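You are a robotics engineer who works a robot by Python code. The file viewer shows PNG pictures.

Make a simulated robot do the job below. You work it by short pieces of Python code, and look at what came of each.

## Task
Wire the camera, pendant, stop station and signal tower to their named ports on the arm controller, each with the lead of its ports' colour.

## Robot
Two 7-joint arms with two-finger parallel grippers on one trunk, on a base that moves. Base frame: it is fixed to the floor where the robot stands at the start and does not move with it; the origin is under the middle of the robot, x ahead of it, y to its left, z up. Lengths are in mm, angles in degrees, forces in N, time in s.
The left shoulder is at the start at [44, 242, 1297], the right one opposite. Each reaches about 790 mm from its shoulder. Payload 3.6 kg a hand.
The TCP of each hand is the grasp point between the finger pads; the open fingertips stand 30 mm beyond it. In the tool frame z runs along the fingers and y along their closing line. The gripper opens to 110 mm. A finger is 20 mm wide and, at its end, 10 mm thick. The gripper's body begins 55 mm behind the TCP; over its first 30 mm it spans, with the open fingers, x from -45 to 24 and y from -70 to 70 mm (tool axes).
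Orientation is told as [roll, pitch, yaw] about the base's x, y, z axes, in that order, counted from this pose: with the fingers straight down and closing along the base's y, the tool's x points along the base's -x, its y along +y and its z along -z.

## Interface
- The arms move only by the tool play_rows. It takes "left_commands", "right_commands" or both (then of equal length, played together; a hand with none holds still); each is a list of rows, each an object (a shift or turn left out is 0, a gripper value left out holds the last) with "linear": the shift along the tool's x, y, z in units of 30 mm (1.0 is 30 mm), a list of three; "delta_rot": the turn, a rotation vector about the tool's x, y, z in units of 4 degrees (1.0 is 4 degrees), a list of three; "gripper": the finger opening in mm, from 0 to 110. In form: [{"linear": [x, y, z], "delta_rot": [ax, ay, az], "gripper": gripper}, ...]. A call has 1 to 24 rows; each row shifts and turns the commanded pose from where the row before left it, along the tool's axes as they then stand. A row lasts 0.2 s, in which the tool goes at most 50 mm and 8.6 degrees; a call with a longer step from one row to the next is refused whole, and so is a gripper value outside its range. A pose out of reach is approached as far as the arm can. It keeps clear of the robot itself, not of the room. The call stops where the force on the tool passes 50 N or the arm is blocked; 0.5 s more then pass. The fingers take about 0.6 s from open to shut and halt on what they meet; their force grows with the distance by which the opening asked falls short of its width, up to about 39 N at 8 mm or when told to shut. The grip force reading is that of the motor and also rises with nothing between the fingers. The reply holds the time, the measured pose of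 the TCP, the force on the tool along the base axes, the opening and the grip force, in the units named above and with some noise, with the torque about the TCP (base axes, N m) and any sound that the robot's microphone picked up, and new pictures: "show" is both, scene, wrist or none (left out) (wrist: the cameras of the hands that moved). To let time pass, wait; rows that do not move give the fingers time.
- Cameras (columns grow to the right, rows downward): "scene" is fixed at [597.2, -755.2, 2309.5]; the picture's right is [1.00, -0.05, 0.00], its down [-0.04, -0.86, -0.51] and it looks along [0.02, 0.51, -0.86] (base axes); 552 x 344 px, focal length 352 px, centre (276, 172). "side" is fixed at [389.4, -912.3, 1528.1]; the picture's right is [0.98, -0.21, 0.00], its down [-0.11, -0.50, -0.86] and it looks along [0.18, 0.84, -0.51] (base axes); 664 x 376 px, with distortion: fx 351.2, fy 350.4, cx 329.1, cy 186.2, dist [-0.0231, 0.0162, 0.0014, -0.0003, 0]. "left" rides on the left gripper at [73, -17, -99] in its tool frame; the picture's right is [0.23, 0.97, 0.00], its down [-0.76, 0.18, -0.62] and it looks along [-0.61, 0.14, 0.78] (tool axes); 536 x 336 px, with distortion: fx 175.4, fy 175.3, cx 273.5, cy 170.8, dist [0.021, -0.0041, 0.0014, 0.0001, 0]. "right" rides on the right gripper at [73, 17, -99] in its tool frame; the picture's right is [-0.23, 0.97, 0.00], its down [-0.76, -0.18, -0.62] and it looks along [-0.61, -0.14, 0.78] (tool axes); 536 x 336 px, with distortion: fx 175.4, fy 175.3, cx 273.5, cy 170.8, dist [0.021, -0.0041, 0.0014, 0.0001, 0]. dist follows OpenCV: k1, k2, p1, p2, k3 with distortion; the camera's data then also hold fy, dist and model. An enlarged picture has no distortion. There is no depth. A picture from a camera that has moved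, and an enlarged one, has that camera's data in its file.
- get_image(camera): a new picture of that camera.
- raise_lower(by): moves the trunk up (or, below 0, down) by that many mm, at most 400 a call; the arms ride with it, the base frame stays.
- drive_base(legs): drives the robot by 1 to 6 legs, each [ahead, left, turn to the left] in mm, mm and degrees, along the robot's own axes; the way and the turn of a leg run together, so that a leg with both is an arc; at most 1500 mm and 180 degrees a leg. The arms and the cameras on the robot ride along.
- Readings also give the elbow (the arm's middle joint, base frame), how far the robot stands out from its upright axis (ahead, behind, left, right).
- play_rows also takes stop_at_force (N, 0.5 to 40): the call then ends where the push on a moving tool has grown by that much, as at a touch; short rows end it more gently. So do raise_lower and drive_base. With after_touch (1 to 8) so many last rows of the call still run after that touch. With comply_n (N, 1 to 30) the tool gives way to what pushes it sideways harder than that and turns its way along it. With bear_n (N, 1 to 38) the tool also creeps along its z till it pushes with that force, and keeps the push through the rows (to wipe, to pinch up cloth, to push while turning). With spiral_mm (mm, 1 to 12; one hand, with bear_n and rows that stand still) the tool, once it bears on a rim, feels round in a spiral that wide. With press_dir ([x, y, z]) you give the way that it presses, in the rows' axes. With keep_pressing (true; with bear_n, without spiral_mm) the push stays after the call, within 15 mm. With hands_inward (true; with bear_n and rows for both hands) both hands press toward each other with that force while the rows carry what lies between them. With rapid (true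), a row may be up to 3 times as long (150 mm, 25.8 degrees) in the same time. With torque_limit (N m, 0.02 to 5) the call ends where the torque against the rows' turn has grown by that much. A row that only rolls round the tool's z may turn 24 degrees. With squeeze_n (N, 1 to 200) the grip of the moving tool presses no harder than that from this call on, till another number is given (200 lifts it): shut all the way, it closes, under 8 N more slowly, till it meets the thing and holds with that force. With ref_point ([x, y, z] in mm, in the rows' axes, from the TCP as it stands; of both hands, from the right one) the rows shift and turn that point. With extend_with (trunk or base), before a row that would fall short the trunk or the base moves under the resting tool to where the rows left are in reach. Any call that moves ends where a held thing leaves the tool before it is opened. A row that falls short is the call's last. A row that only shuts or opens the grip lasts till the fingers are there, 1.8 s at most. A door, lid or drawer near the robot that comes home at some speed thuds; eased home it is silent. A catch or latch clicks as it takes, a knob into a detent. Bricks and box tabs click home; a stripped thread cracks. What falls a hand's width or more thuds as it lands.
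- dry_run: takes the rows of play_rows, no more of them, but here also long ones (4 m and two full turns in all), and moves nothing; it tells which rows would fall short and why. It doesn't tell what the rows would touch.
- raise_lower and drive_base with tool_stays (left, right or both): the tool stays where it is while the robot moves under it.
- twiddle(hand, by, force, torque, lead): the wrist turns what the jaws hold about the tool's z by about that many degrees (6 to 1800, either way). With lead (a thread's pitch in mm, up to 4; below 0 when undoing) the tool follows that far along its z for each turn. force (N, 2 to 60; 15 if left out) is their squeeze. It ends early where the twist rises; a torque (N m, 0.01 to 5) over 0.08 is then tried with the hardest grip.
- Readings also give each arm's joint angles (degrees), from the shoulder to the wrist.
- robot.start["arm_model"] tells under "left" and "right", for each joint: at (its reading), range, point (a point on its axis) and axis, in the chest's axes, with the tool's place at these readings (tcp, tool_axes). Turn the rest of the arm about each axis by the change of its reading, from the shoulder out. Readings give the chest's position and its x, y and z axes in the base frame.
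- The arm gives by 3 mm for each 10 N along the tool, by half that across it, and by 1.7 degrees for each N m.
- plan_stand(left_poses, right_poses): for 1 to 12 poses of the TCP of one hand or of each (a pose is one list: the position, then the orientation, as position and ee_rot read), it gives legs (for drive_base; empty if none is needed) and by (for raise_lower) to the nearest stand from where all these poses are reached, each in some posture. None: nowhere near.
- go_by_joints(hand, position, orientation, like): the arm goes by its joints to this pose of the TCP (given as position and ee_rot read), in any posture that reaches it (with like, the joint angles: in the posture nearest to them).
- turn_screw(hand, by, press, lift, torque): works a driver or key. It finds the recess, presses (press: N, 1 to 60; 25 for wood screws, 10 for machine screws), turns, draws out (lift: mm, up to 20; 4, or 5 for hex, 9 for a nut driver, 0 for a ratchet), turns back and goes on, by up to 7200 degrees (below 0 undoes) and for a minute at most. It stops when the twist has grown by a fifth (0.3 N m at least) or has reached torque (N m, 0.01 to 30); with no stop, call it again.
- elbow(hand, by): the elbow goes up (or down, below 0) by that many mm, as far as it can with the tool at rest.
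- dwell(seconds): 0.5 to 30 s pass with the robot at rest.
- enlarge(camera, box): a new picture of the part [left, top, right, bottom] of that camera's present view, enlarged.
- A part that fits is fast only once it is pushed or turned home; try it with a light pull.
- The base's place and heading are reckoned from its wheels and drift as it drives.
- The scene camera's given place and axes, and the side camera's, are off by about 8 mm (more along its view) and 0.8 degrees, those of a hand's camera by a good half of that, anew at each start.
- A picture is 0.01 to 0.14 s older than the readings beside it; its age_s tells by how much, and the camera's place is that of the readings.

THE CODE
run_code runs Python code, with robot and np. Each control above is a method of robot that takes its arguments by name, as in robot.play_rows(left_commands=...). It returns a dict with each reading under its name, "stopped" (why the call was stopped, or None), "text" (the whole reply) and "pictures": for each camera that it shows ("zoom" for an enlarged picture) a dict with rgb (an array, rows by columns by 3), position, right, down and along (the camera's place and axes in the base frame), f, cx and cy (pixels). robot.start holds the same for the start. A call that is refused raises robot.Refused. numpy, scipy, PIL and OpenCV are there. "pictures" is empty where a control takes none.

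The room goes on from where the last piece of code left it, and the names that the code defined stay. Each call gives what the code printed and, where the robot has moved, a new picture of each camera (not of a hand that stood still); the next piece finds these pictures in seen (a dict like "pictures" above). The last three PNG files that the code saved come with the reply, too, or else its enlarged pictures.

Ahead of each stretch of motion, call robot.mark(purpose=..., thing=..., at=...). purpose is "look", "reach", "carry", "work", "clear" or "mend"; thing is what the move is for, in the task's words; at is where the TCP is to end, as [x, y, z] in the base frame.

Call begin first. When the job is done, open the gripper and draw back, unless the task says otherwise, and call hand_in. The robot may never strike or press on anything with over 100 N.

Request:
begin()

```text
The code runs in /workdir/runs/start0.
time: 0.0
left_position: [355.3, 369.5, 1252.6]
left_ee_rot: [0.1, 0.0, 0.2]
left_force: [0.1, -0.6, 0.9]
left_moment: [0.04, -0.02, 0.0]
left_grip_width: 110.0
left_gripper_force: 0.0
left_joint angles: [109.8, 75.1, -79.2, 116.3, 163.9, -144.9, 102.4]
left_elbow: [148.2, 536.0, 1333.8]
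right_position: [344.3, 54.3, 1246.0]
right_ee_rot: [0.0, 0.1, 0.1]
right_force: [0.1, 0.2, -0.1]
right_moment: [-0.01, 0.02, 0.02]
right_grip_width: 110.2
right_gripper_force: 0.1
right_joint angles: [121.0, 4.3, -92.4, 96.6, -96.1, 105.0, -122.1]
right_elbow: [322.2, -235.6, 1442.4]
trunk travel left (down, up): [-411.0, 352.0]
robot x, y, heading: [-0.3, 1.4, -0.1]
stands out: [409.0, 274.0, 604.0, 304.0]
chest position: [25.5, 0.1, 1297.3]
chest axes: [[0.9978, 0.0, -0.0667], [0.0, 1.0, -0.0002], [0.0667, 0.0002, 0.9978]]
at 0 s; pictures: scene, right, left, side
```

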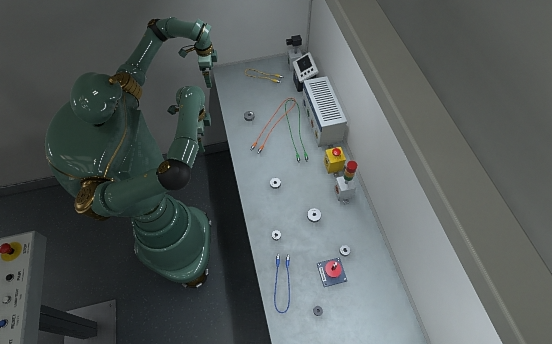

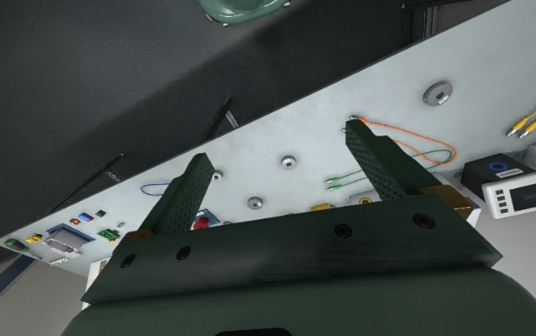

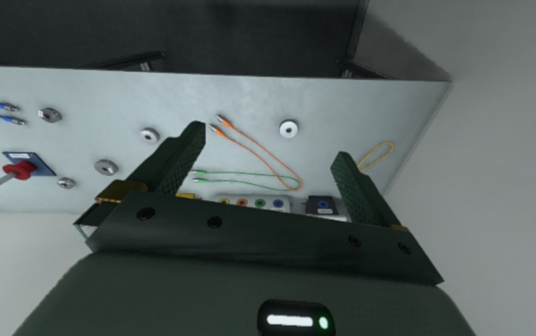

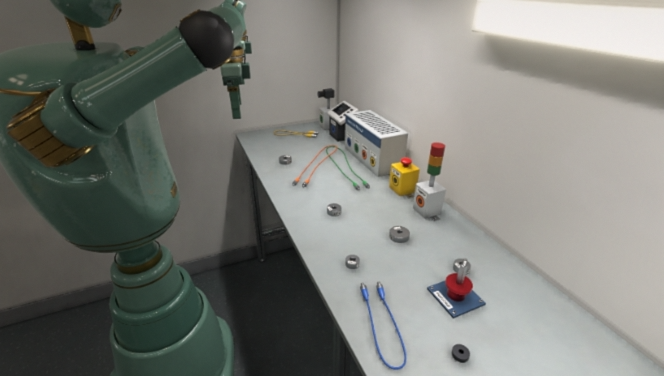

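```python
import numpy as np, cv2
from PIL import Image
print(robot.start.keys())
print(robot.start['arm_model'])
for k,v in robot.start['pictures'].items():
    print(k,{a:b for a,b in v.items() if a!='rgb'})
r=robot.enlarge(camera='side',box=[300,80,410,190])
r=robot.enlarge(camera='side',box=[370,130,470,230])
r=robot.enlarge(camera='scene',box=[230,30,370,170])
print(r['text'])
```

```text
dict_keys(['stopped', 'text', 'time', 'left_position', 'left_ee_rot', 'left_force', 'left_moment', 'left_grip_width', 'left_gripper_force', 'left_joint angles', 'left_elbow', 'right_position', 'right_ee_rot', 'right_force', 'right_moment', 'right_grip_width', 'right_gripper_force', 'right_joint angles', 'right_elbow', 'trunk travel left (down, up)', 'robot x, y, heading', 'stands out', 'chest position', 'chest axes', 'pictures', 'arm_model'])
{'left': {'at': [109.76, 75.09, -79.19, 116.28, 163.86, -144.95, 102.44], 'range': [[-66.0, 170.0], [-23.0, 147.0], [-147.0, 147.0], [2.0, 144.0], [-164.0, 164.0], [-164.0, 164.0], [-172.0, 172.0]], 'point': [[19.5, 173.4, 0.3], [19.5, 241.4, 0.3], [42.1, 331.9, 8.5], [119.2, 535.5, 42.0], [194.9, 497.2, 88.3], [319.6, 369.0, 168.1], [323.3, 369.0, 113.2]], 'axis': [[0.0, -1.0, -0.0002], [-0.3384, -0.0002, 0.941], [-0.2422, -0.9663, -0.0873], [0.5029, -0.0481, -0.863], [-0.6368, 0.6545, -0.4075], [-0.8775, 0.1858, 0.4422], [-0.0672, 0.0003, 0.9977]], 'slides': [False, False, False, False, False, False, False], 'tcp': [332.4, 369.0, -21.5], 'tool_axes': [[-0.9977, -0.0011, -0.0672], [-0.0011, 1.0, -0.0003], [0.0672, -0.0003, -0.9977]]}, 'right': {'at': [121.03, 4.27, -92.37, 96.63, -96.1, 105.04, -122.12], 'range': [[-66.0, 170.0], [-23.0, 147.0], [-147.0, 147.0], [2.0, 144.0], [-164.0, 164.0], [-164.0, 164.0], [-172.0, 172.0]], 'point': [[19.5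, -174.0, 0.2], [19.5, -242.0, 0.2], [99.4, -249.0, 48.3], [288.5, -236.2, 160.8], [312.2, -143.0, 170.5], [309.5, 52.5, 159.5], [313.1, 52.5, 104.6]], 'axis': [[0.0, -1.0, -0.0002], [0.5159, 0.0002, -0.8567], [0.8543, -0.0746, 0.5144], [-0.5128, 0.0411, 0.8575], [-0.0141, 0.9983, -0.0562], [-0.699, 0.4603, -0.5473], [0.0659, 0.0004, -0.9978]], 'slides': [False, False, False, False, False, False, False], 'tcp': [322.0, 52.6, -30.1], 'tool_axes': [[-0.9978, -0.0003, -0.0659], [-0.0003, 1.0, 0.0003], [0.0659, 0.0004, -0.9978]]}}
scene {'position': array([ 597.2, -755.2, 2309.5]), 'right': array([ 0.999 , -0.0455,  0.    ]), 'down': array([-0.0392, -0.8594, -0.5098]), 'along': array([ 0.0232,  0.5092, -0.8603]), 'f': 352.1, 'cx': 276.0, 'cy': 172.0, 'age_s': 0.061}
right {'position': array([ 271.3,   71.3, 1343.5]), 'right': array([ 2.255e-01,  9.742e-01, -4.000e-04]), 'down': array([ 0.7631, -0.1764,  0.6217]), 'along': array([ 0.6056, -0.1406, -0.7833]), 'f': 175.4, 'cx': 273.5, 'cy': 170.8, 'fy': 175.3, 'dist': array([ 0.021 , -0.0041,  0.0014,  0.0001,  0.    ]), 'model': 'radial', 'age_s': 0.025}
left {'position': array([ 282.4,  353.4, 1352.3]), 'right': array([-0.2279,  0.9737, -0.001 ]), 'down': array([0.7613, 0.1789, 0.6233]), 'along': array([ 0.607 ,  0.1412, -0.7821]), 'f': 175.4, 'cx': 273.5, 'cy': 170.8, 'fy': 175.3, 'dist': array([ 0.021 , -0.0041,  0.0014,  0.0001,  0.    ]), 'model': 'radial', 'age_s': 0.041}
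side {'position': array([ 389.4, -912.3, 1528.1]), 'right': array([ 0.9775, -0.2109,  0.    ]), 'down': array([-0.108 , -0.5007, -0.8589]), 'along': array([ 0.1812,  0.8396, -0.5122]), 'f': 351.2, 'cx': 329.1, 'cy': 186.2, 'fy': 350.4, 'dist': array([-0.0231,  0.0162,  0.0014, -0.0003,  0.    ]), 'model': 'radial', 'age_s': 0.035}
2.46 times; it has an f, cx and cy of its own
at 0 s; pictures: 002_zoom.png, 003_zoom.png, 004_zoom.png
```

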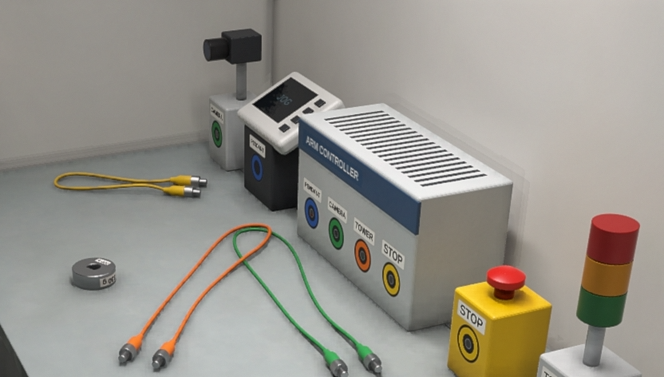

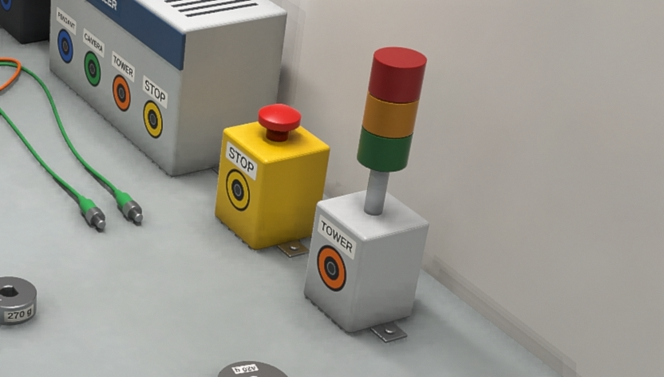

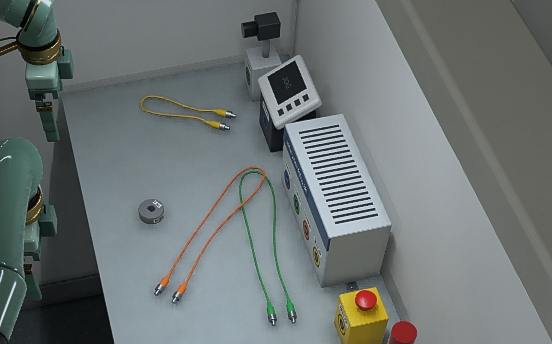

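```python
import os, pickle
Z={}
def zoom(cam,box,name=None):
    r=robot.enlarge(camera=cam,box=box)
    p=r['pictures']['zoom']
    if name: Z[name]=p
    return p
def save(p,fn,scale=1):
    im=p['rgb'] if isinstance(p,dict) else p
    im=Image.fromarray(im.astype(np.uint8))
    if scale!=1: im=im.resize((int(im.width*scale),int(im.height*scale)),Image.LANCZOS)
    im.save(fn)
p=zoom('left',[170,90,370,230],'l1'); save(p,'a.png',2)
print({a:b for a,b in p.items() if a!='rgb'}, p['rgb'].shape)
p=zoom('right',[310,70,536,220],'r1'); save(p,'b.png',2)
print({a:b for a,b in p.items() if a!='rgb'}, p['rgb'].shape)
p=zoom('side',[330,260,440,376],'s_blue'); save(p,'c.png',2)
print({a:b for a,b in p.items() if a!='rgb'}, p['rgb'].shape)
```

```text
{'position': array([ 282.4,  353.4, 1352.3]), 'right': array([-0.2279,  0.9737, -0.001 ]), 'down': array([0.7613, 0.1789, 0.6233]), 'along': array([ 0.607 ,  0.1412, -0.7821]), 'f': 416.8, 'cx': 276.1, 'cy': 191.6, 'age_s': 0.041} (332, 536, 3)
{'position': array([ 271.3,   71.3, 1343.5]), 'right': array([ 2.255e-01,  9.742e-01, -4.000e-04]), 'down': array([ 0.7631, -0.1764,  0.6217]), 'along': array([ 0.6056, -0.1406, -0.7833]), 'f': 389.6, 'cx': -56.5, 'cy': 222.8, 'age_s': 0.025} (332, 536, 3)
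{'position': array([ 389.4, -912.3, 1528.1]), 'right': array([ 0.9775, -0.2109,  0.    ]), 'down': array([-0.108 , -0.5007, -0.8589]), 'along': array([ 0.1812,  0.8396, -0.5122]), 'f': 1129.8, 'cx': 151.1, 'cy': -238.0, 'age_s': 0.035} (377, 664, 3)
at 0 s; pictures: a.png, b.png, c.png
```

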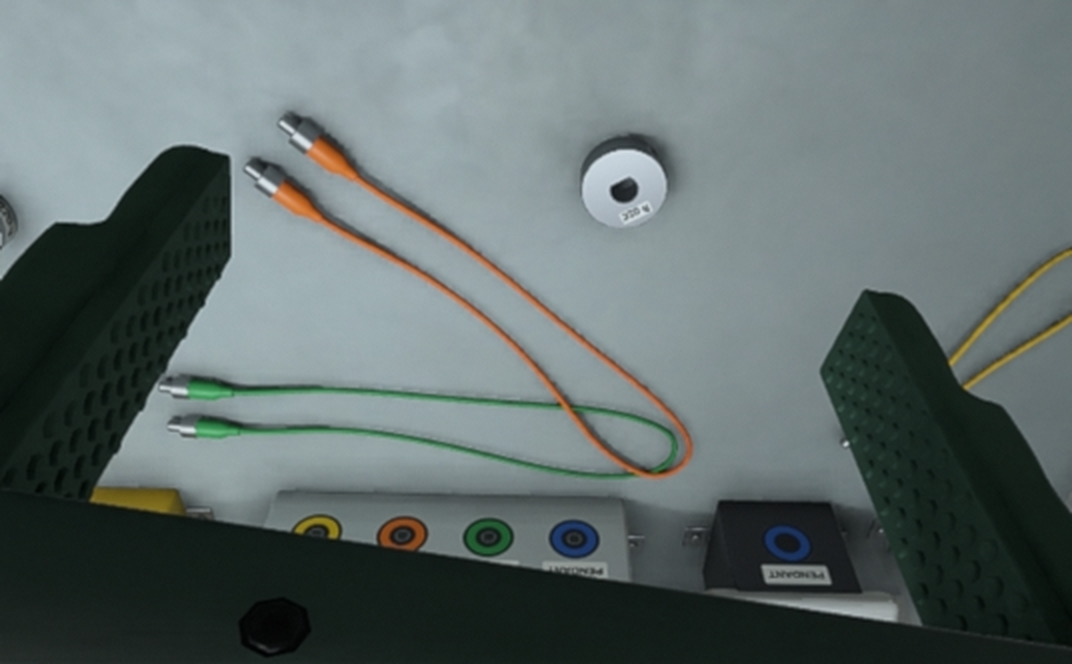

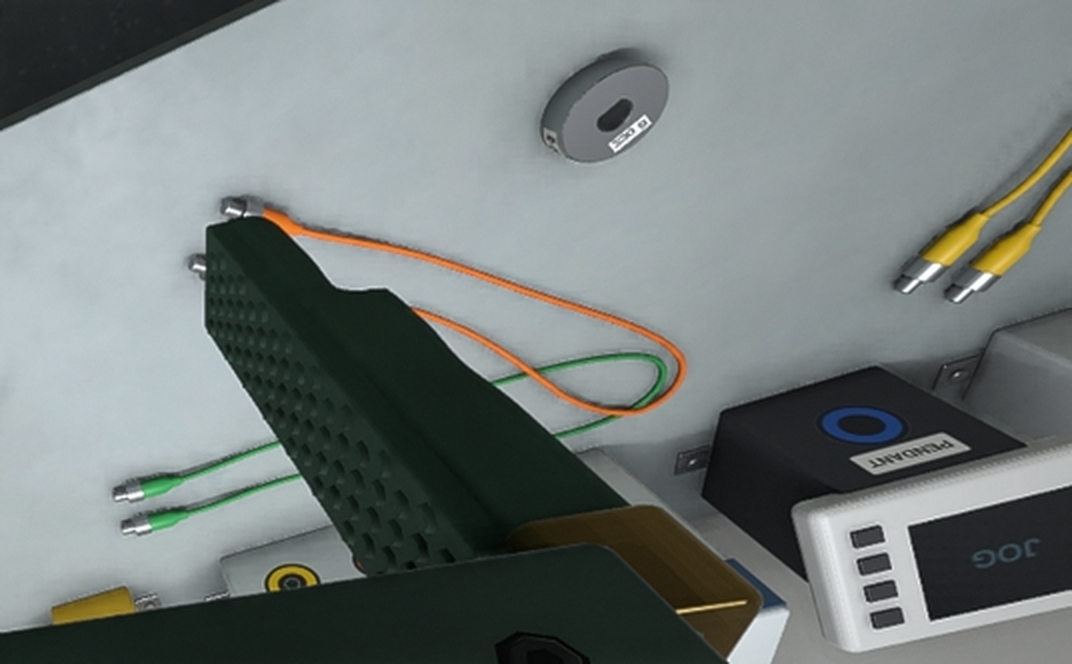

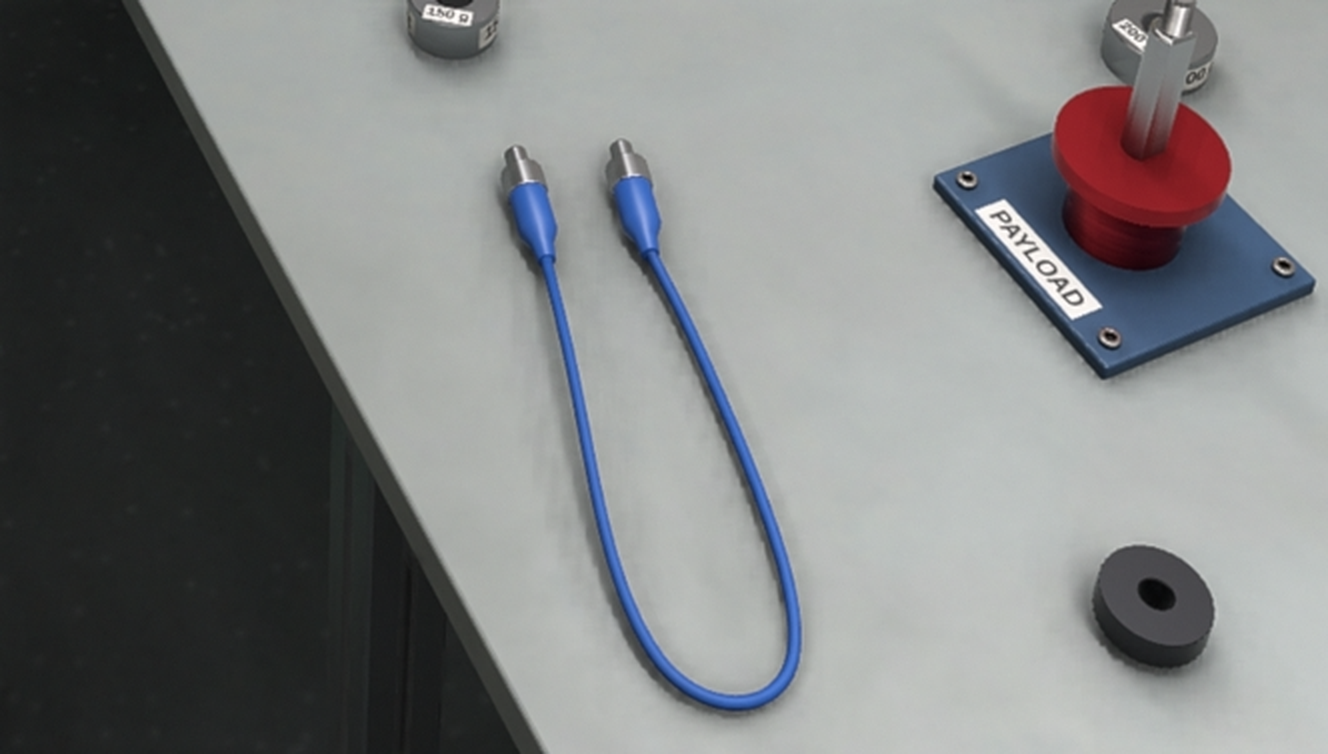

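```python
def ray(p,u,v):
    if 'dist' in p and p.get('dist') is not None:
        K=np.array([[p['f'],0,p['cx']],[0,p['fy'],p['cy']],[0,0,1]])
        x,y=cv2.undistortPoints(np.array([[[u,v]]],float),K,np.array(p['dist'],float))[0,0]
    else:
        x,y=(u-p['cx'])/p['f'],(v-p['cy'])/p['f']
    d=p['along']+x*p['right']+y*p['down']
    return np.array(p['position'],float), d/np.linalg.norm(d)
def proj(p,X):
    d=np.array(X,float)-p['position']
    c=np.array([d@p['right'],d@p['down'],d@p['along']])
    if 'dist' in p and p.get('dist') is not None:
        K=np.array([[p['f'],0,p['cx']],[0,p['fy'],p['cy']],[0,0,1]])
        return cv2.projectPoints(c[None],np.zeros(3),np.zeros(3),K,np.array(p['dist'],float))[0][0,0]
    return np.array([p['cx']+p['f']*c[0]/c[2],p['cy']+p['f']*c[1]/c[2]])
def tri(obs):
    A=np.zeros((3,3));b=np.zeros(3);rs=[]
    for p,u,v in obs:
        o,d=ray(p,u,v);M=np.eye(3)-np.outer(d,d);A+=M;b+=M@o;rs.append((o,M))
    X=np.linalg.solve(A,b)
    return X,[round(float(np.linalg.norm(M@(X-o))),1) for o,M in rs]
def onz(p,u,v,z):
    o,d=ray(p,u,v);return o+d*(z-o[2])/d[2]
np.set_printoptions(precision=2,suppress=True,linewidth=160)
p=zoom('side',[300,100,410,195],'s1'); save(p,'a.png',2)
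p=zoom('side',[360,140,470,225],'s2'); save(p,'b.png',2)
p=zoom('side',[260,110,370,195],'s3'); save(p,'c.png',2)
for k in ['s1','s2','s3']: print({a:b for a,b in Z[k].items() if a in('f','cx','cy')})
```

```text
{'f': 1384.3, 'cx': 229.3, 'cy': 341.9}
{'f': 1546.6, 'cx': -47.8, 'cy': 204.9}
{'f': 1549.5, 'cx': 394.1, 'cy': 337.7}
at 0 s; pictures: a.png, b.png, c.png
```

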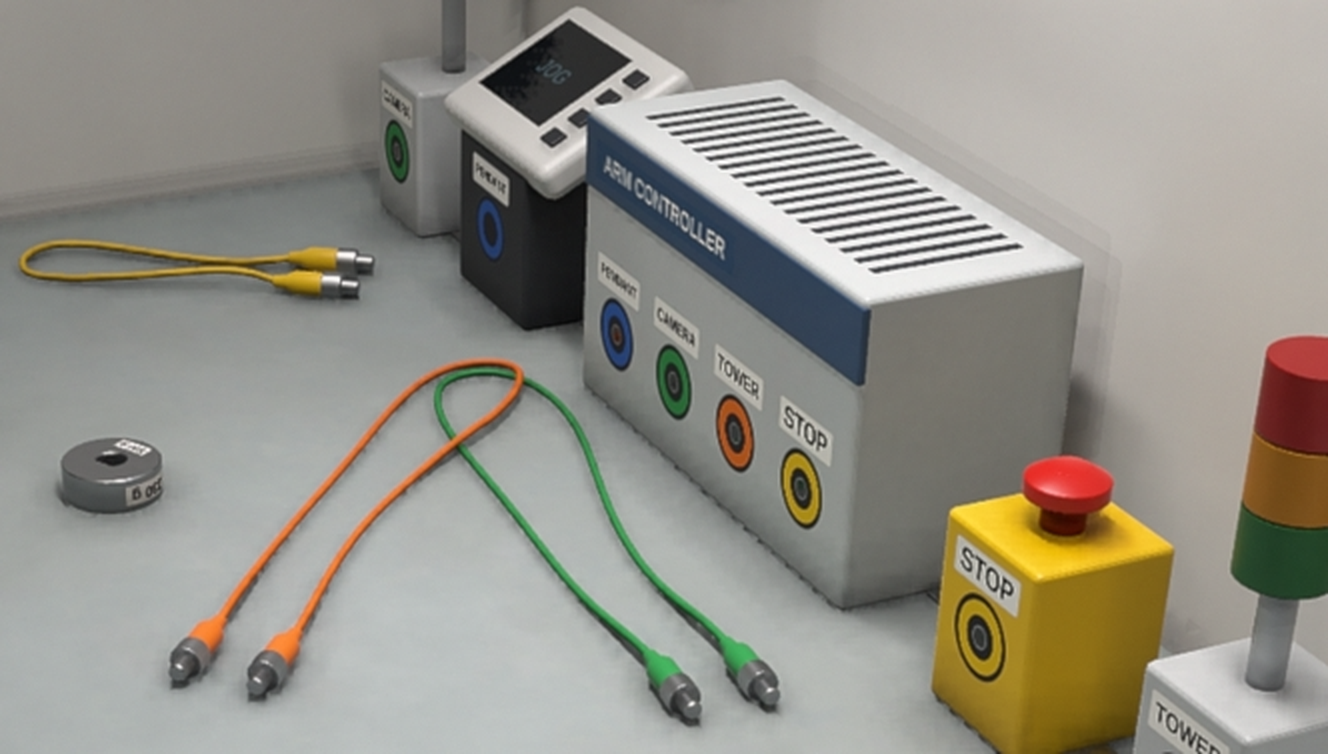

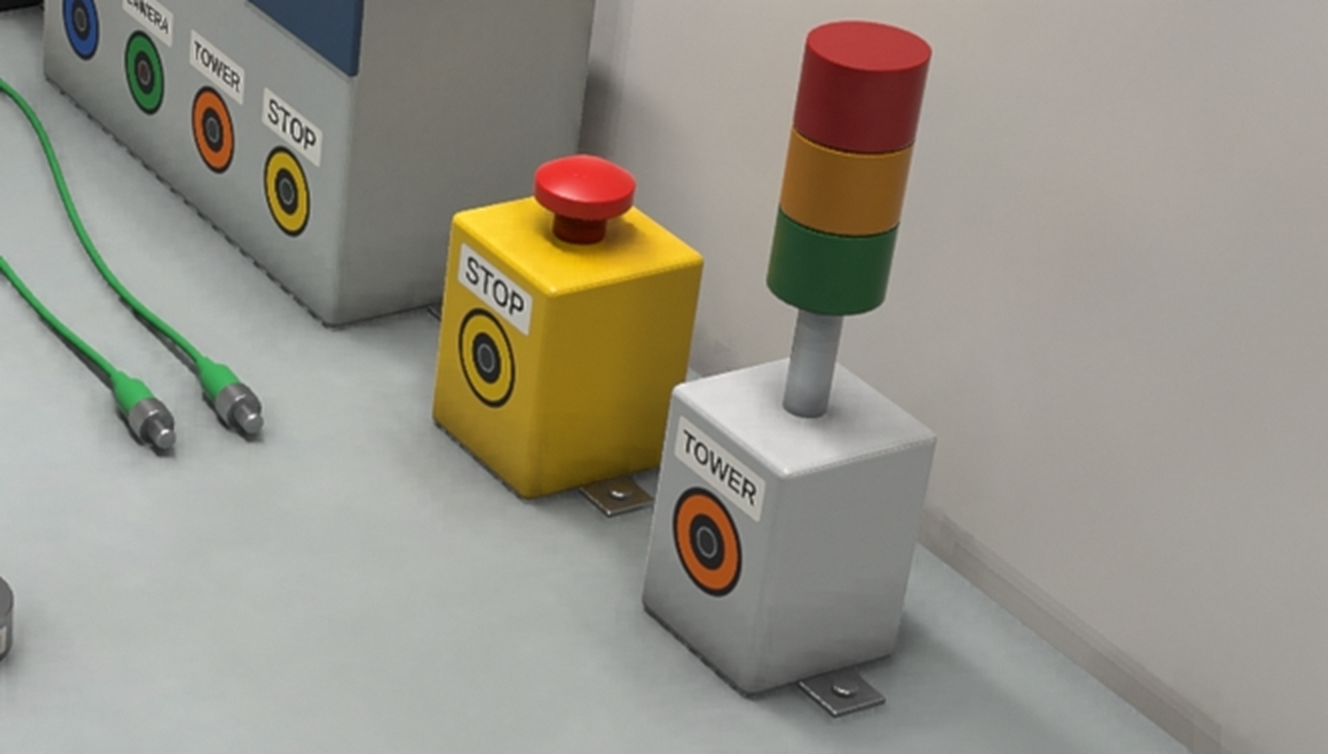

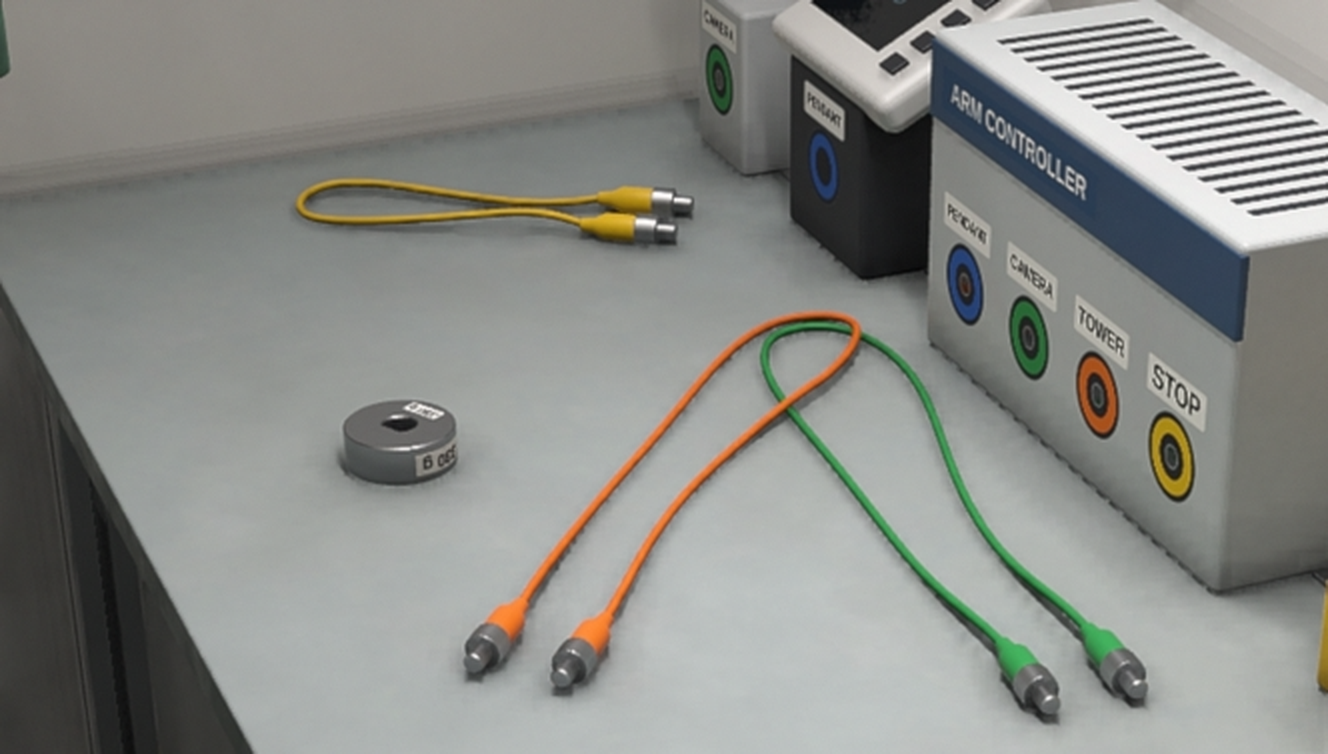

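```python
p=zoom('scene',[235,55,345,125],'c1'); save(p,'a.png',2)
p=zoom('scene',[240,110,365,205],'c2'); save(p,'b.png',2)
p=zoom('scene',[255,240,355,325],'c3'); save(p,'c.png',2)
for k in ['c1','c2','c3']: print({a:b for a,b in Z[k].items() if a in('f','cx','cy')},Z[k]['rgb'].shape)
```

```text
{'f': 1730.5, 'cx': 207.2, 'cy': 575.0} (344, 552, 3)
{'f': 1275.1, 'cx': 180.0, 'cy': 224.5} (344, 552, 3)
{'f': 1425.1, 'cx': 158.6, 'cy': -275.2} (344, 552, 3)
at 0 s; pictures: a.png, b.png, c.png
```

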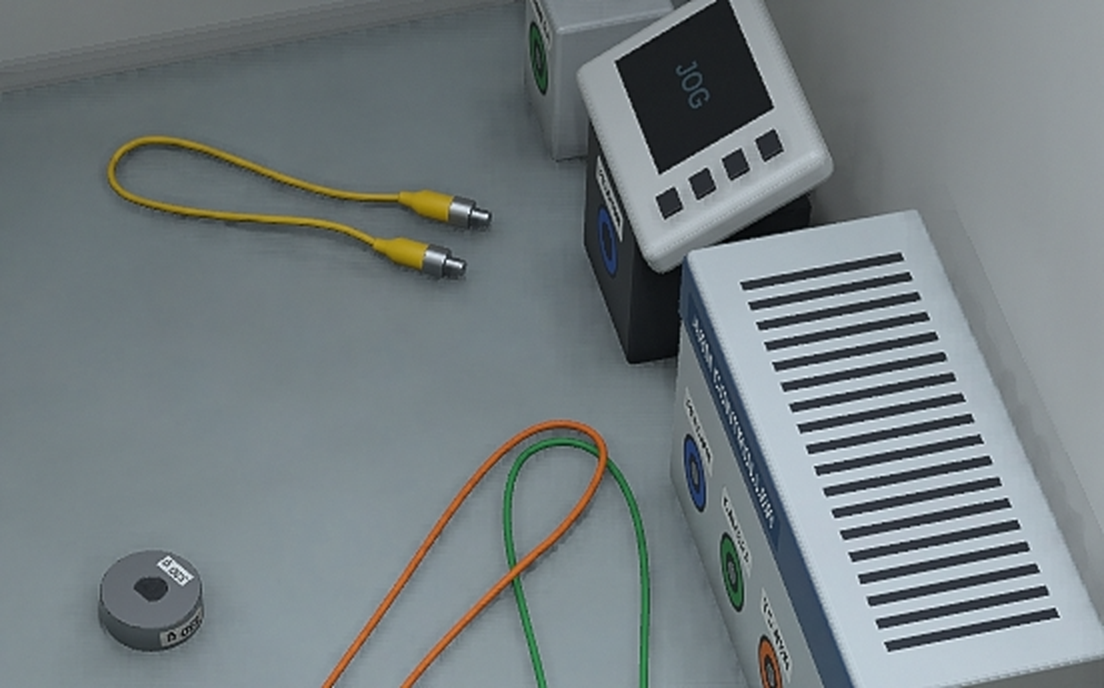

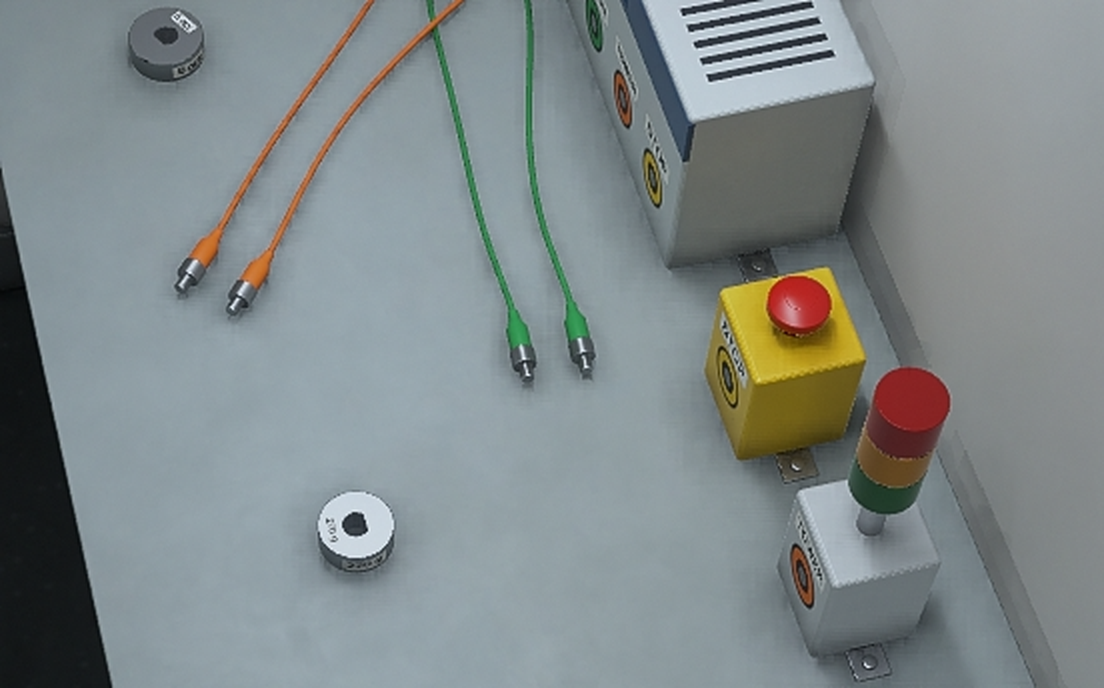

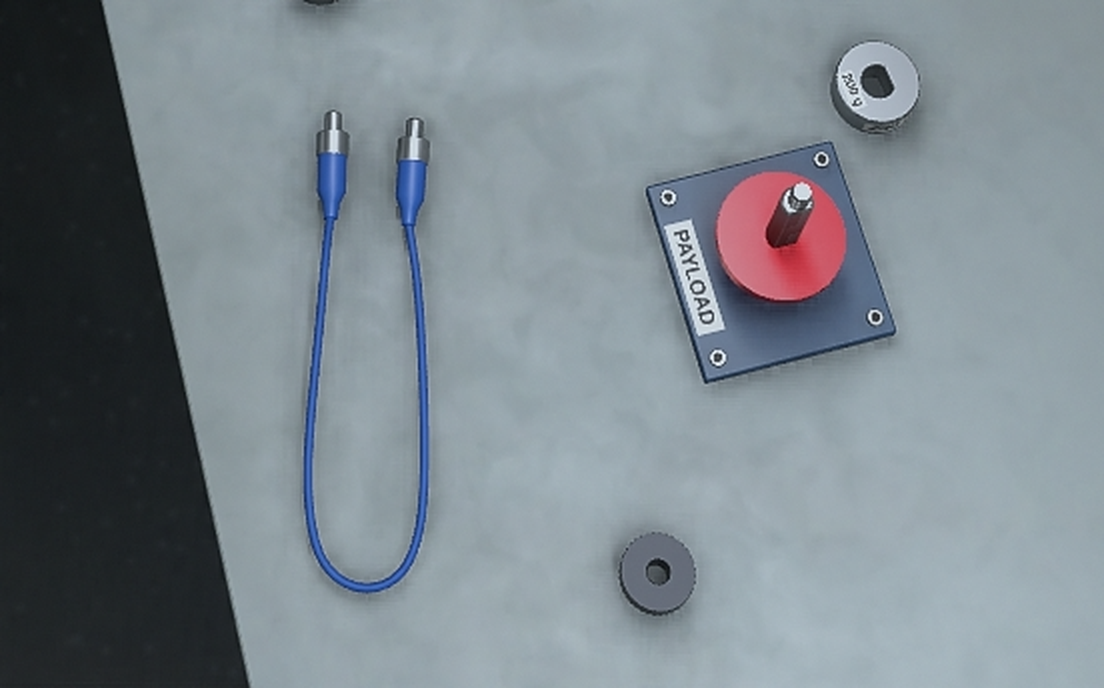

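```python
O={
'cB':[('s1',617,334),('s3',964,284),('c1',694,473),('l1',574,538)],
'cG':[('s1',674,382),('s3',1028,337),('c1',732,572),('l1',488,537)],
'cO':[('s1',735,432),('s3',1097,394),('c2',623,98),('l1',402,535)],
'cY':[('s1',801,489),('s3',1171,456),('c2',653,177),('l1',316,533),('r1',292,582)],
'dG':[('s1',397,151),('s3',719,79),('c1',539,59)],
'dB':[('s1',490,228),('s3',823,166),('c1',608,242),('l1',787,542),('r1',862,425)],
'dY':[('s1',980,637),('s2',486,357),('c2',728,377)],
'dO':[('s2',707,541),('c2',802,575)],
'o1tip':[('s3',474,664),('c2',181,289),('l1',283,120),('r1',224,207)],
'o2tip':[('s3',562,679),('c2',232,311),('l1',249,166),('r1',191,264)],
'o1end':[('s3',526,598),('c2',220,230),('l1',358,178),('r1',301,231)],
'o2end':[('s3',610,614),('c2',272,250),('l1',324,219)],
'g1tip':[('s3',1049,705),('c2',528,377),('l1',160,384),('r1',114,494)],
'g2tip':[('s3',1137,689),('c2',587,370),('l1',168,424),('r1',123,527)],
'g1end':[('s3',999,640),('c2',512,308),('l1',234,391),('r1',183,479)],
'g2end':[('s3',1085,626),('c2',570,301),('l1',242,430),('r1',190,513)],
'y1tip':[('s3',692,206),('c1',490,218),('r1',953,297)],
'y2tip':[('s3',675,234),('c1',464,268),('r1',901,287)],
'y1end':[('s3',598,198),('c1',400,198),('r1',1033,224)],
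'y2end':[('s3',582,224),('c1',375,242),('r1',986,214)],
'b1tip':[('s_blue',514,149),('c3',333,113)],
'b2tip':[('s_blue',620,143),('c3',415,120)],
'b1end':[('s_blue',547,260),('c3',330,218)],
'b2end':[('s_blue',651,254),('c3',408,225)],
'w330':[('s3',399,423),('c1',151,587),('l1',624,190),('r1',615,115)],
'ctl_fr_bot':[('s1',843,609),('c2',668,267)],
'ctl_fr_top':[('s1',868,303),('c2',692,122)],
'ctl_fl_top':[('s1',590,110),('c1',688,252)],
'ctl_br_top':[('s1',1082,264),('c2',874,84)],
'stop_fr_bot':[('s2',528,499),('c2',738,459)],
'stop_fr_top':[('s2',552,293),('c2',754,382)],
'stop_fl_top':[('s2',455,213),('c2',721,290)],
'stop_btn':[('s2',586,178),('c2',799,303)],
'tow_fr_bot':[('s2',749,694),('c2',815,657)],
'tow_fr_top':[('s2',786,474),('c2',834,585)],
'tow_fl_top':[('s2',674,387),('c2',798,490)],
'tow_top':[('s2',869,46),('c2',912,399)],
'pend_corner_fr':[('s1',548,190),('c1',657,264),('r1',800,505)],
'pend_corner_fl':[('s1',447,101),('c1',579,72)],
}
P0={}
for k,ob in O.items():
    X,res=tri([(Z[n],u/2,v/2) for n,u,v in ob]);P0[k]=X
    print(k,X,res)
```

```text
cB [792.47 495.13 892.03] [7.0, 7.7, 12.8, 4.4]
cG [806.36 425.45 892.44] [7.3, 7.8, 12.9, 4.5]
cO [820.15 356.33 892.83] [7.2, 7.6, 13.1, 4.5]
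cY [834.71 288.64 893.29] [8.4, 8.2, 12.2, 5.5, 6.4]
dG [731.65 841.53 879.6 ] [6.2, 6.4, 12.6]
dB [758.45 672.36 891.26] [7.3, 7.7, 13.1, 6.7, 6.9]
dY [873.93 142.91 876.51] [4.9, 5.3, 10.2]
dO [906.63  -7.92 875.09] [6.7, 6.7]
o1tip [508.73 239.18 850.73] [9.4, 10.5, 3.6, 1.4]
o2tip [544.02 218.91 851.04] [9.7, 10.1, 3.4, 1.3]
o1end [536.83 287.93 852.02] [7.9, 10.1, 4.2, 2.4]
o2end [572.19 267.63 851.18] [8.8, 11.0, 3.8]
g1tip [742.11 155.5  852.11] [10.6, 10.5, 5.3, 3.7]
g2tip [782.49 160.04 852.41] [10.8, 10.2, 5.7, 4.7]
g1end [735.71 211.14 853.3 ] [10.7, 10.2, 5.4, 4.6]
g2end [776.6  216.78 852.33] [10.8, 9.6, 5.2, 5.4]
y1tip [702.11 758.52 834.75] [9.5, 9.3, 2.4]
y2tip [684.64 718.17 834.97] [9.6, 9.2, 1.9]
y1end [649.23 775.15 837.15] [9.6, 9.8, 2.2]
y2end [633.75 740.05 836.81] [9.1, 9.1, 2.4]
b1tip [ 620.31 -286.16  834.51] [7.3, 7.3]
b2tip [ 663.79 -291.47  833.64] [7.1, 7.1]
b1end [ 616.73 -340.85  831.06] [6.7, 6.7]
b2end [ 657.37 -345.94  830.17] [6.5, 6.5]
w330 [499.67 455.7  862.46] [9.0, 11.5, 5.2, 3.8]
ctl_fr_bot [854.82 266.23 825.71] [7.4, 7.4]
ctl_fr_top [851.86 259.48 999.45] [7.1, 7.1]
ctl_fl_top [792.15 560.71 998.45] [8.1, 8.1]
ctl_br_top [974.4  286.68 998.11] [7.3, 7.3]
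stop_fr_bot [885.97 107.79 825.11] [6.9, 6.9]
stop_fr_top [883.66 105.57 925.91] [6.3, 6.3]
stop_fl_top [869.62 176.1  928.26] [7.1, 7.1]
stop_btn [913.02 146.29 954.69] [7.1, 7.1]
tow_fr_bot [917.49 -40.47 823.71] [7.8, 7.8]
tow_fr_top [914.64 -41.79 925.17] [6.4, 6.4]
tow_fl_top [901.23  25.8  925.13] [6.6, 6.6]
tow_top [ 940.55   -3.51 1077.19] [5.9, 5.9]
pend_corner_fr [784.28 618.08 932.78] [9.6, 8.4, 3.0]
pend_corner_fl [751.44 761.77 939.32] [8.3, 8.3]
at 0 s; pictures: none, as the robot has not moved
```

```python
from scipy.spatial.transform import Rotation as Rot
from scipy.optimize import least_squares
CAMOF={'s1':'side','s2':'side','s3':'side','s_blue':'side','c1':'scene','c2':'scene','c3':'scene','l1':'left','r1':'right'}
CAMS=['scene','side','left','right']
CAL={c:np.zeros(6) for c in CAMS}
def corr(p,e):
    R=np.array([p['right'],p['down'],p['along']]).T
    U,_,Vt=np.linalg.svd(R);R=U@Vt
    R2=R@Rot.from_rotvec(np.radians(e[3:])).as_matrix()
    q=dict(p);q['position']=np.array(p['position'])+R@e[:3]
    q['right'],q['down'],q['along']=R2.T
    return q
def C(n): return corr(Z[n],CAL[CAMOF[n]])
plugpts=[k for k in O if k.endswith('tip')]
def ba(O,P0,extra=None):
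    keys=list(O)
    def f(x):
        cal={c:x[6*i:6*i+6] for i,c in enumerate(CAMS)}
        pts={k:x[25+3*i:28+3*i] for i,k in enumerate(keys)}
        cc={n:corr(Z[n],cal[CAMOF[n]]) for n in CAMOF}
        r=[]
        for k in keys:
            for n,u,v in O[k]:
                r+=list((proj(cc[n],pts[k])-np.array([u,v])/2)/(0.8 if 'tip' not in k and 'corner' not in k else 1.5))
        for c in CAMS:
            s=(6,0.6) if c in('scene','side') else (3.5,0.35)
            r+=list(cal[c][:3]/s[0])+list(cal[c][3:]/s[1])
        for k in keys:
            if k.endswith('tip') or k.endswith('end'): r.append((pts[k][2]-x[24]-8.5)/1.5)
            if k.endswith('_bot'): r.append((pts[k][2]-x[24])/1.5)
        return np.array(r)
    x0=np.concatenate([np.zeros(24),[835]]+[P0[k] for k in keys])
    s=least_squares(f,x0,loss='soft_l1',x_scale='jac',max_nfev=60)
    return s,keys
s,keys=ba(O,P0)
for i,c in enumerate(CAMS): CAL[c]=s.x[6*i:6*i+6];print(c,CAL[c])
print('table',s.x[24],'cost',s.cost)
P={k:s.x[25+3*i:28+3*i] for i,k in enumerate(keys)}
d=P['cB']-P['cY'];phi=np.degrees(np.arctan2(-d[0],d[1]));print('phi',phi)
RB=Rot.from_euler('z',phi,degrees=True).as_matrix()
for k in keys: print(k,P[k],RB.T@P[k],[np.round(proj(C(n),P[k])-np.array([u,v])/2,1).tolist() for n,u,v in O[k]])
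p=zoom('side',[180,0,290,125],'g1'); save(p,'a.png',2)
p=zoom('scene',[140,10,240,165],'g2'); save(p,'b.png',2)
```

```text
scene [-0.29  0.77  0.28 -0.03 -0.48 -0.04]
side [ 2.39 -2.27 -0.41  0.17  0.08 -0.24]
left [ 0.23  0.17 -2.33 -0.    0.2   0.01]
right [ 0.2  -1.05  2.23  0.41 -0.25  0.57]
table 847.9674622752136 cost 15.490012733363304
phi 11.648355734501806
cB [787.81 492.15 899.21] [870.95 322.95 899.21] [[-0.5, 0.1], [0.2, 0.0], [0.2, -0.0], [-0.1, 0.1]]
cG [802.02 423.25 899.07] [870.96 252.6  899.07] [[-0.3, -0.2], [0.3, 0.1], [0.0, -0.0], [-0.0, -0.2]]
cO [816.15 354.77 899.06] [870.97 182.68 899.06] [[-0.1, 0.1], [0.2, -0.1], [-0.1, 0.1], [0.1, 0.0]]
cY [830.28 286.1  898.26] [870.95 112.57 898.26] [[-0.0, -0.4], [0.2, 0.2], [-0.2, 0.2], [0.0, -0.1], [0.1, -0.0]]
dG [723.12 810.82 900.3 ] [871.93 648.12 900.3 ] [[0.1, 0.0], [0.2, 0.0], [-0.2, -0.1]]
dB [753.07 664.37 899.64] [871.7  498.64 899.64] [[-0.0, 0.3], [0.1, -0.1], [-0.3, -0.6], [-0.0, 0.5], [-0.4, -0.2]]
dY [863.01 122.84 898.51] [870.04 -53.94 898.51] [[-0.1, -0.1], [0.3, 0.1], [-0.3, -0.1]]
dO [893.01 -24.66 898.08] [ 869.64 -204.45  898.08] [[-0.1, -0.0], [0.1, 0.1]]
o1tip [504.14 237.73 855.95] [541.75 131.05 855.95] [[0.4, -0.5], [0.1, -0.3], [-0.5, -0.8], [0.2, -0.0]]
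o2tip [539.21 217.57 855.99] [572.03 104.22 855.99] [[0.3, -0.5], [0.3, -0.1], [-0.7, -0.9], [0.5, -0.2]]
o1end [532.37 286.25 857.12] [579.2  172.86 857.12] [[-0.8, 1.0], [0.6, -0.8], [-0.2, 0.2], [0.1, 0.3]]
o2end [567.43 266.99 856.42] [609.65 146.92 856.42] [[-0.3, 0.2], [0.0, -0.1], [-0.1, 0.6]]
g1tip [736.21 154.29 856.17] [752.2    2.47 856.17] [[0.2, -0.4], [-0.6, 0.5], [0.2, -0.1], [0.1, 0.4]]
g2tip [776.34 158.7  856.36] [792.4   -1.31 856.36] [[0.3, -0.2], [-0.6, 0.0], [0.4, -0.2], [-0.4, 0.5]]
g1end [729.84 209.73 857.04] [757.16  58.06 857.04] [[0.3, -0.3], [-0.2, 0.5], [0.3, 0.1], [-0.1, -0.6]]
g2end [770.35 215.13 856.33] [797.92  55.16 856.33] [[0.2, -0.2], [-0.0, -0.1], [-0.1, 0.1], [-0.2, -0.8]]
y1tip [690.77 729.38 855.89] [823.81 574.89 855.89] [[-0.1, -0.5], [-0.4, 0.3], [0.1, 0.8]]
y2tip [673.75 690.45 855.85] [799.28 540.2  855.85] [[-0.2, -0.5], [-0.4, 0.4], [0.2, 1.0]]
y1end [639.55 747.27 856.88] [777.25 602.75 856.88] [[0.2, 0.3], [-0.1, 0.1], [0.2, -0.0]]
y2end [624.33 713.43 856.43] [755.52 572.68 856.43] [[-0.3, -0.3], [0.4, -0.1], [-0.2, -0.2]]
b1tip [ 613.54 -297.01  856.73] [ 540.94 -414.77  856.73] [[0.3, 0.5], [-0.3, -0.6]]
b2tip [ 655.98 -302.59  856.71] [ 581.38 -428.81  856.71] [[0.2, 0.5], [-0.2, -0.6]]
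b1end [ 609.77 -352.26  856.14] [ 526.09 -468.12  856.14] [[0.1, -0.1], [-0.1, 0.1]]
b2end [ 649.32 -357.52  856.03] [ 563.76 -481.26  856.03] [[0.1, -0.2], [-0.2, 0.1]]
w330 [494.98 451.5  869.47] [575.95 342.26 869.47] [[0.3, -0.4], [-0.1, 0.4], [0.3, -0.4], [-0.0, 0.1]]
ctl_fr_bot [842.34 245.47 848.47] [874.56  70.34 848.47] [[-0.4, 0.2], [0.6, -0.0]]
ctl_fr_top [ 839.95  240.17 1017.72] [ 871.14   65.63 1017.72] [[-0.1, -0.0], [0.1, 0.0]]
ctl_fl_top [ 780.73  536.72 1016.63] [ 873.01  368.04 1016.63] [[0.1, 0.0], [-0.1, -0.0]]
ctl_br_top [ 959.41  265.74 1017.58] [ 993.3    66.56 1017.58] [[0.2, 0.1], [-0.2, -0.1]]
stop_fr_bot [873.04  89.36 848.54] [873.1  -88.75 848.54] [[-0.4, 0.2], [0.7, 0.0]]
stop_fr_top [871.25  87.69 946.58] [871.01 -90.02 946.58] [[-0.5, -0.1], [0.9, 0.3]]
stop_fl_top [857.1  157.19 948.78] [871.19 -19.1  948.78] [[-0.1, -0.0], [0.2, 0.1]]
stop_btn [899.55 127.93 974.81] [906.86 -56.33 974.81] [[0.1, 0.0], [-0.1, -0.1]]
tow_fr_bot [903.02 -56.49 848.35] [ 873.02 -237.65  848.35] [[0.5, 0.3], [-0.9, -0.7]]
tow_fr_top [901.23 -57.43 946.55] [ 871.07 -238.21  946.55] [[-0.1, -0.0], [0.2, 0.1]]
tow_fl_top [888.12   9.11 946.23] [ 871.67 -170.39  946.23] [[-0.1, -0.0], [0.2, 0.1]]
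tow_top [ 927.56  -18.26 1093.91] [ 904.77 -205.16 1093.91] [[-0.1, -0.0], [0.1, 0.1]]
pend_corner_fr [773.03 597.56 946.8 ] [877.75 429.18 946.8 ] [[0.2, 0.8], [-0.3, 0.6], [1.1, 0.9]]
pend_corner_fl [740.   733.8  959.08] [872.92 569.28 959.08] [[-0.3, -0.1], [0.3, 0.1]]
at 0 s; pictures: a.png, b.png
```

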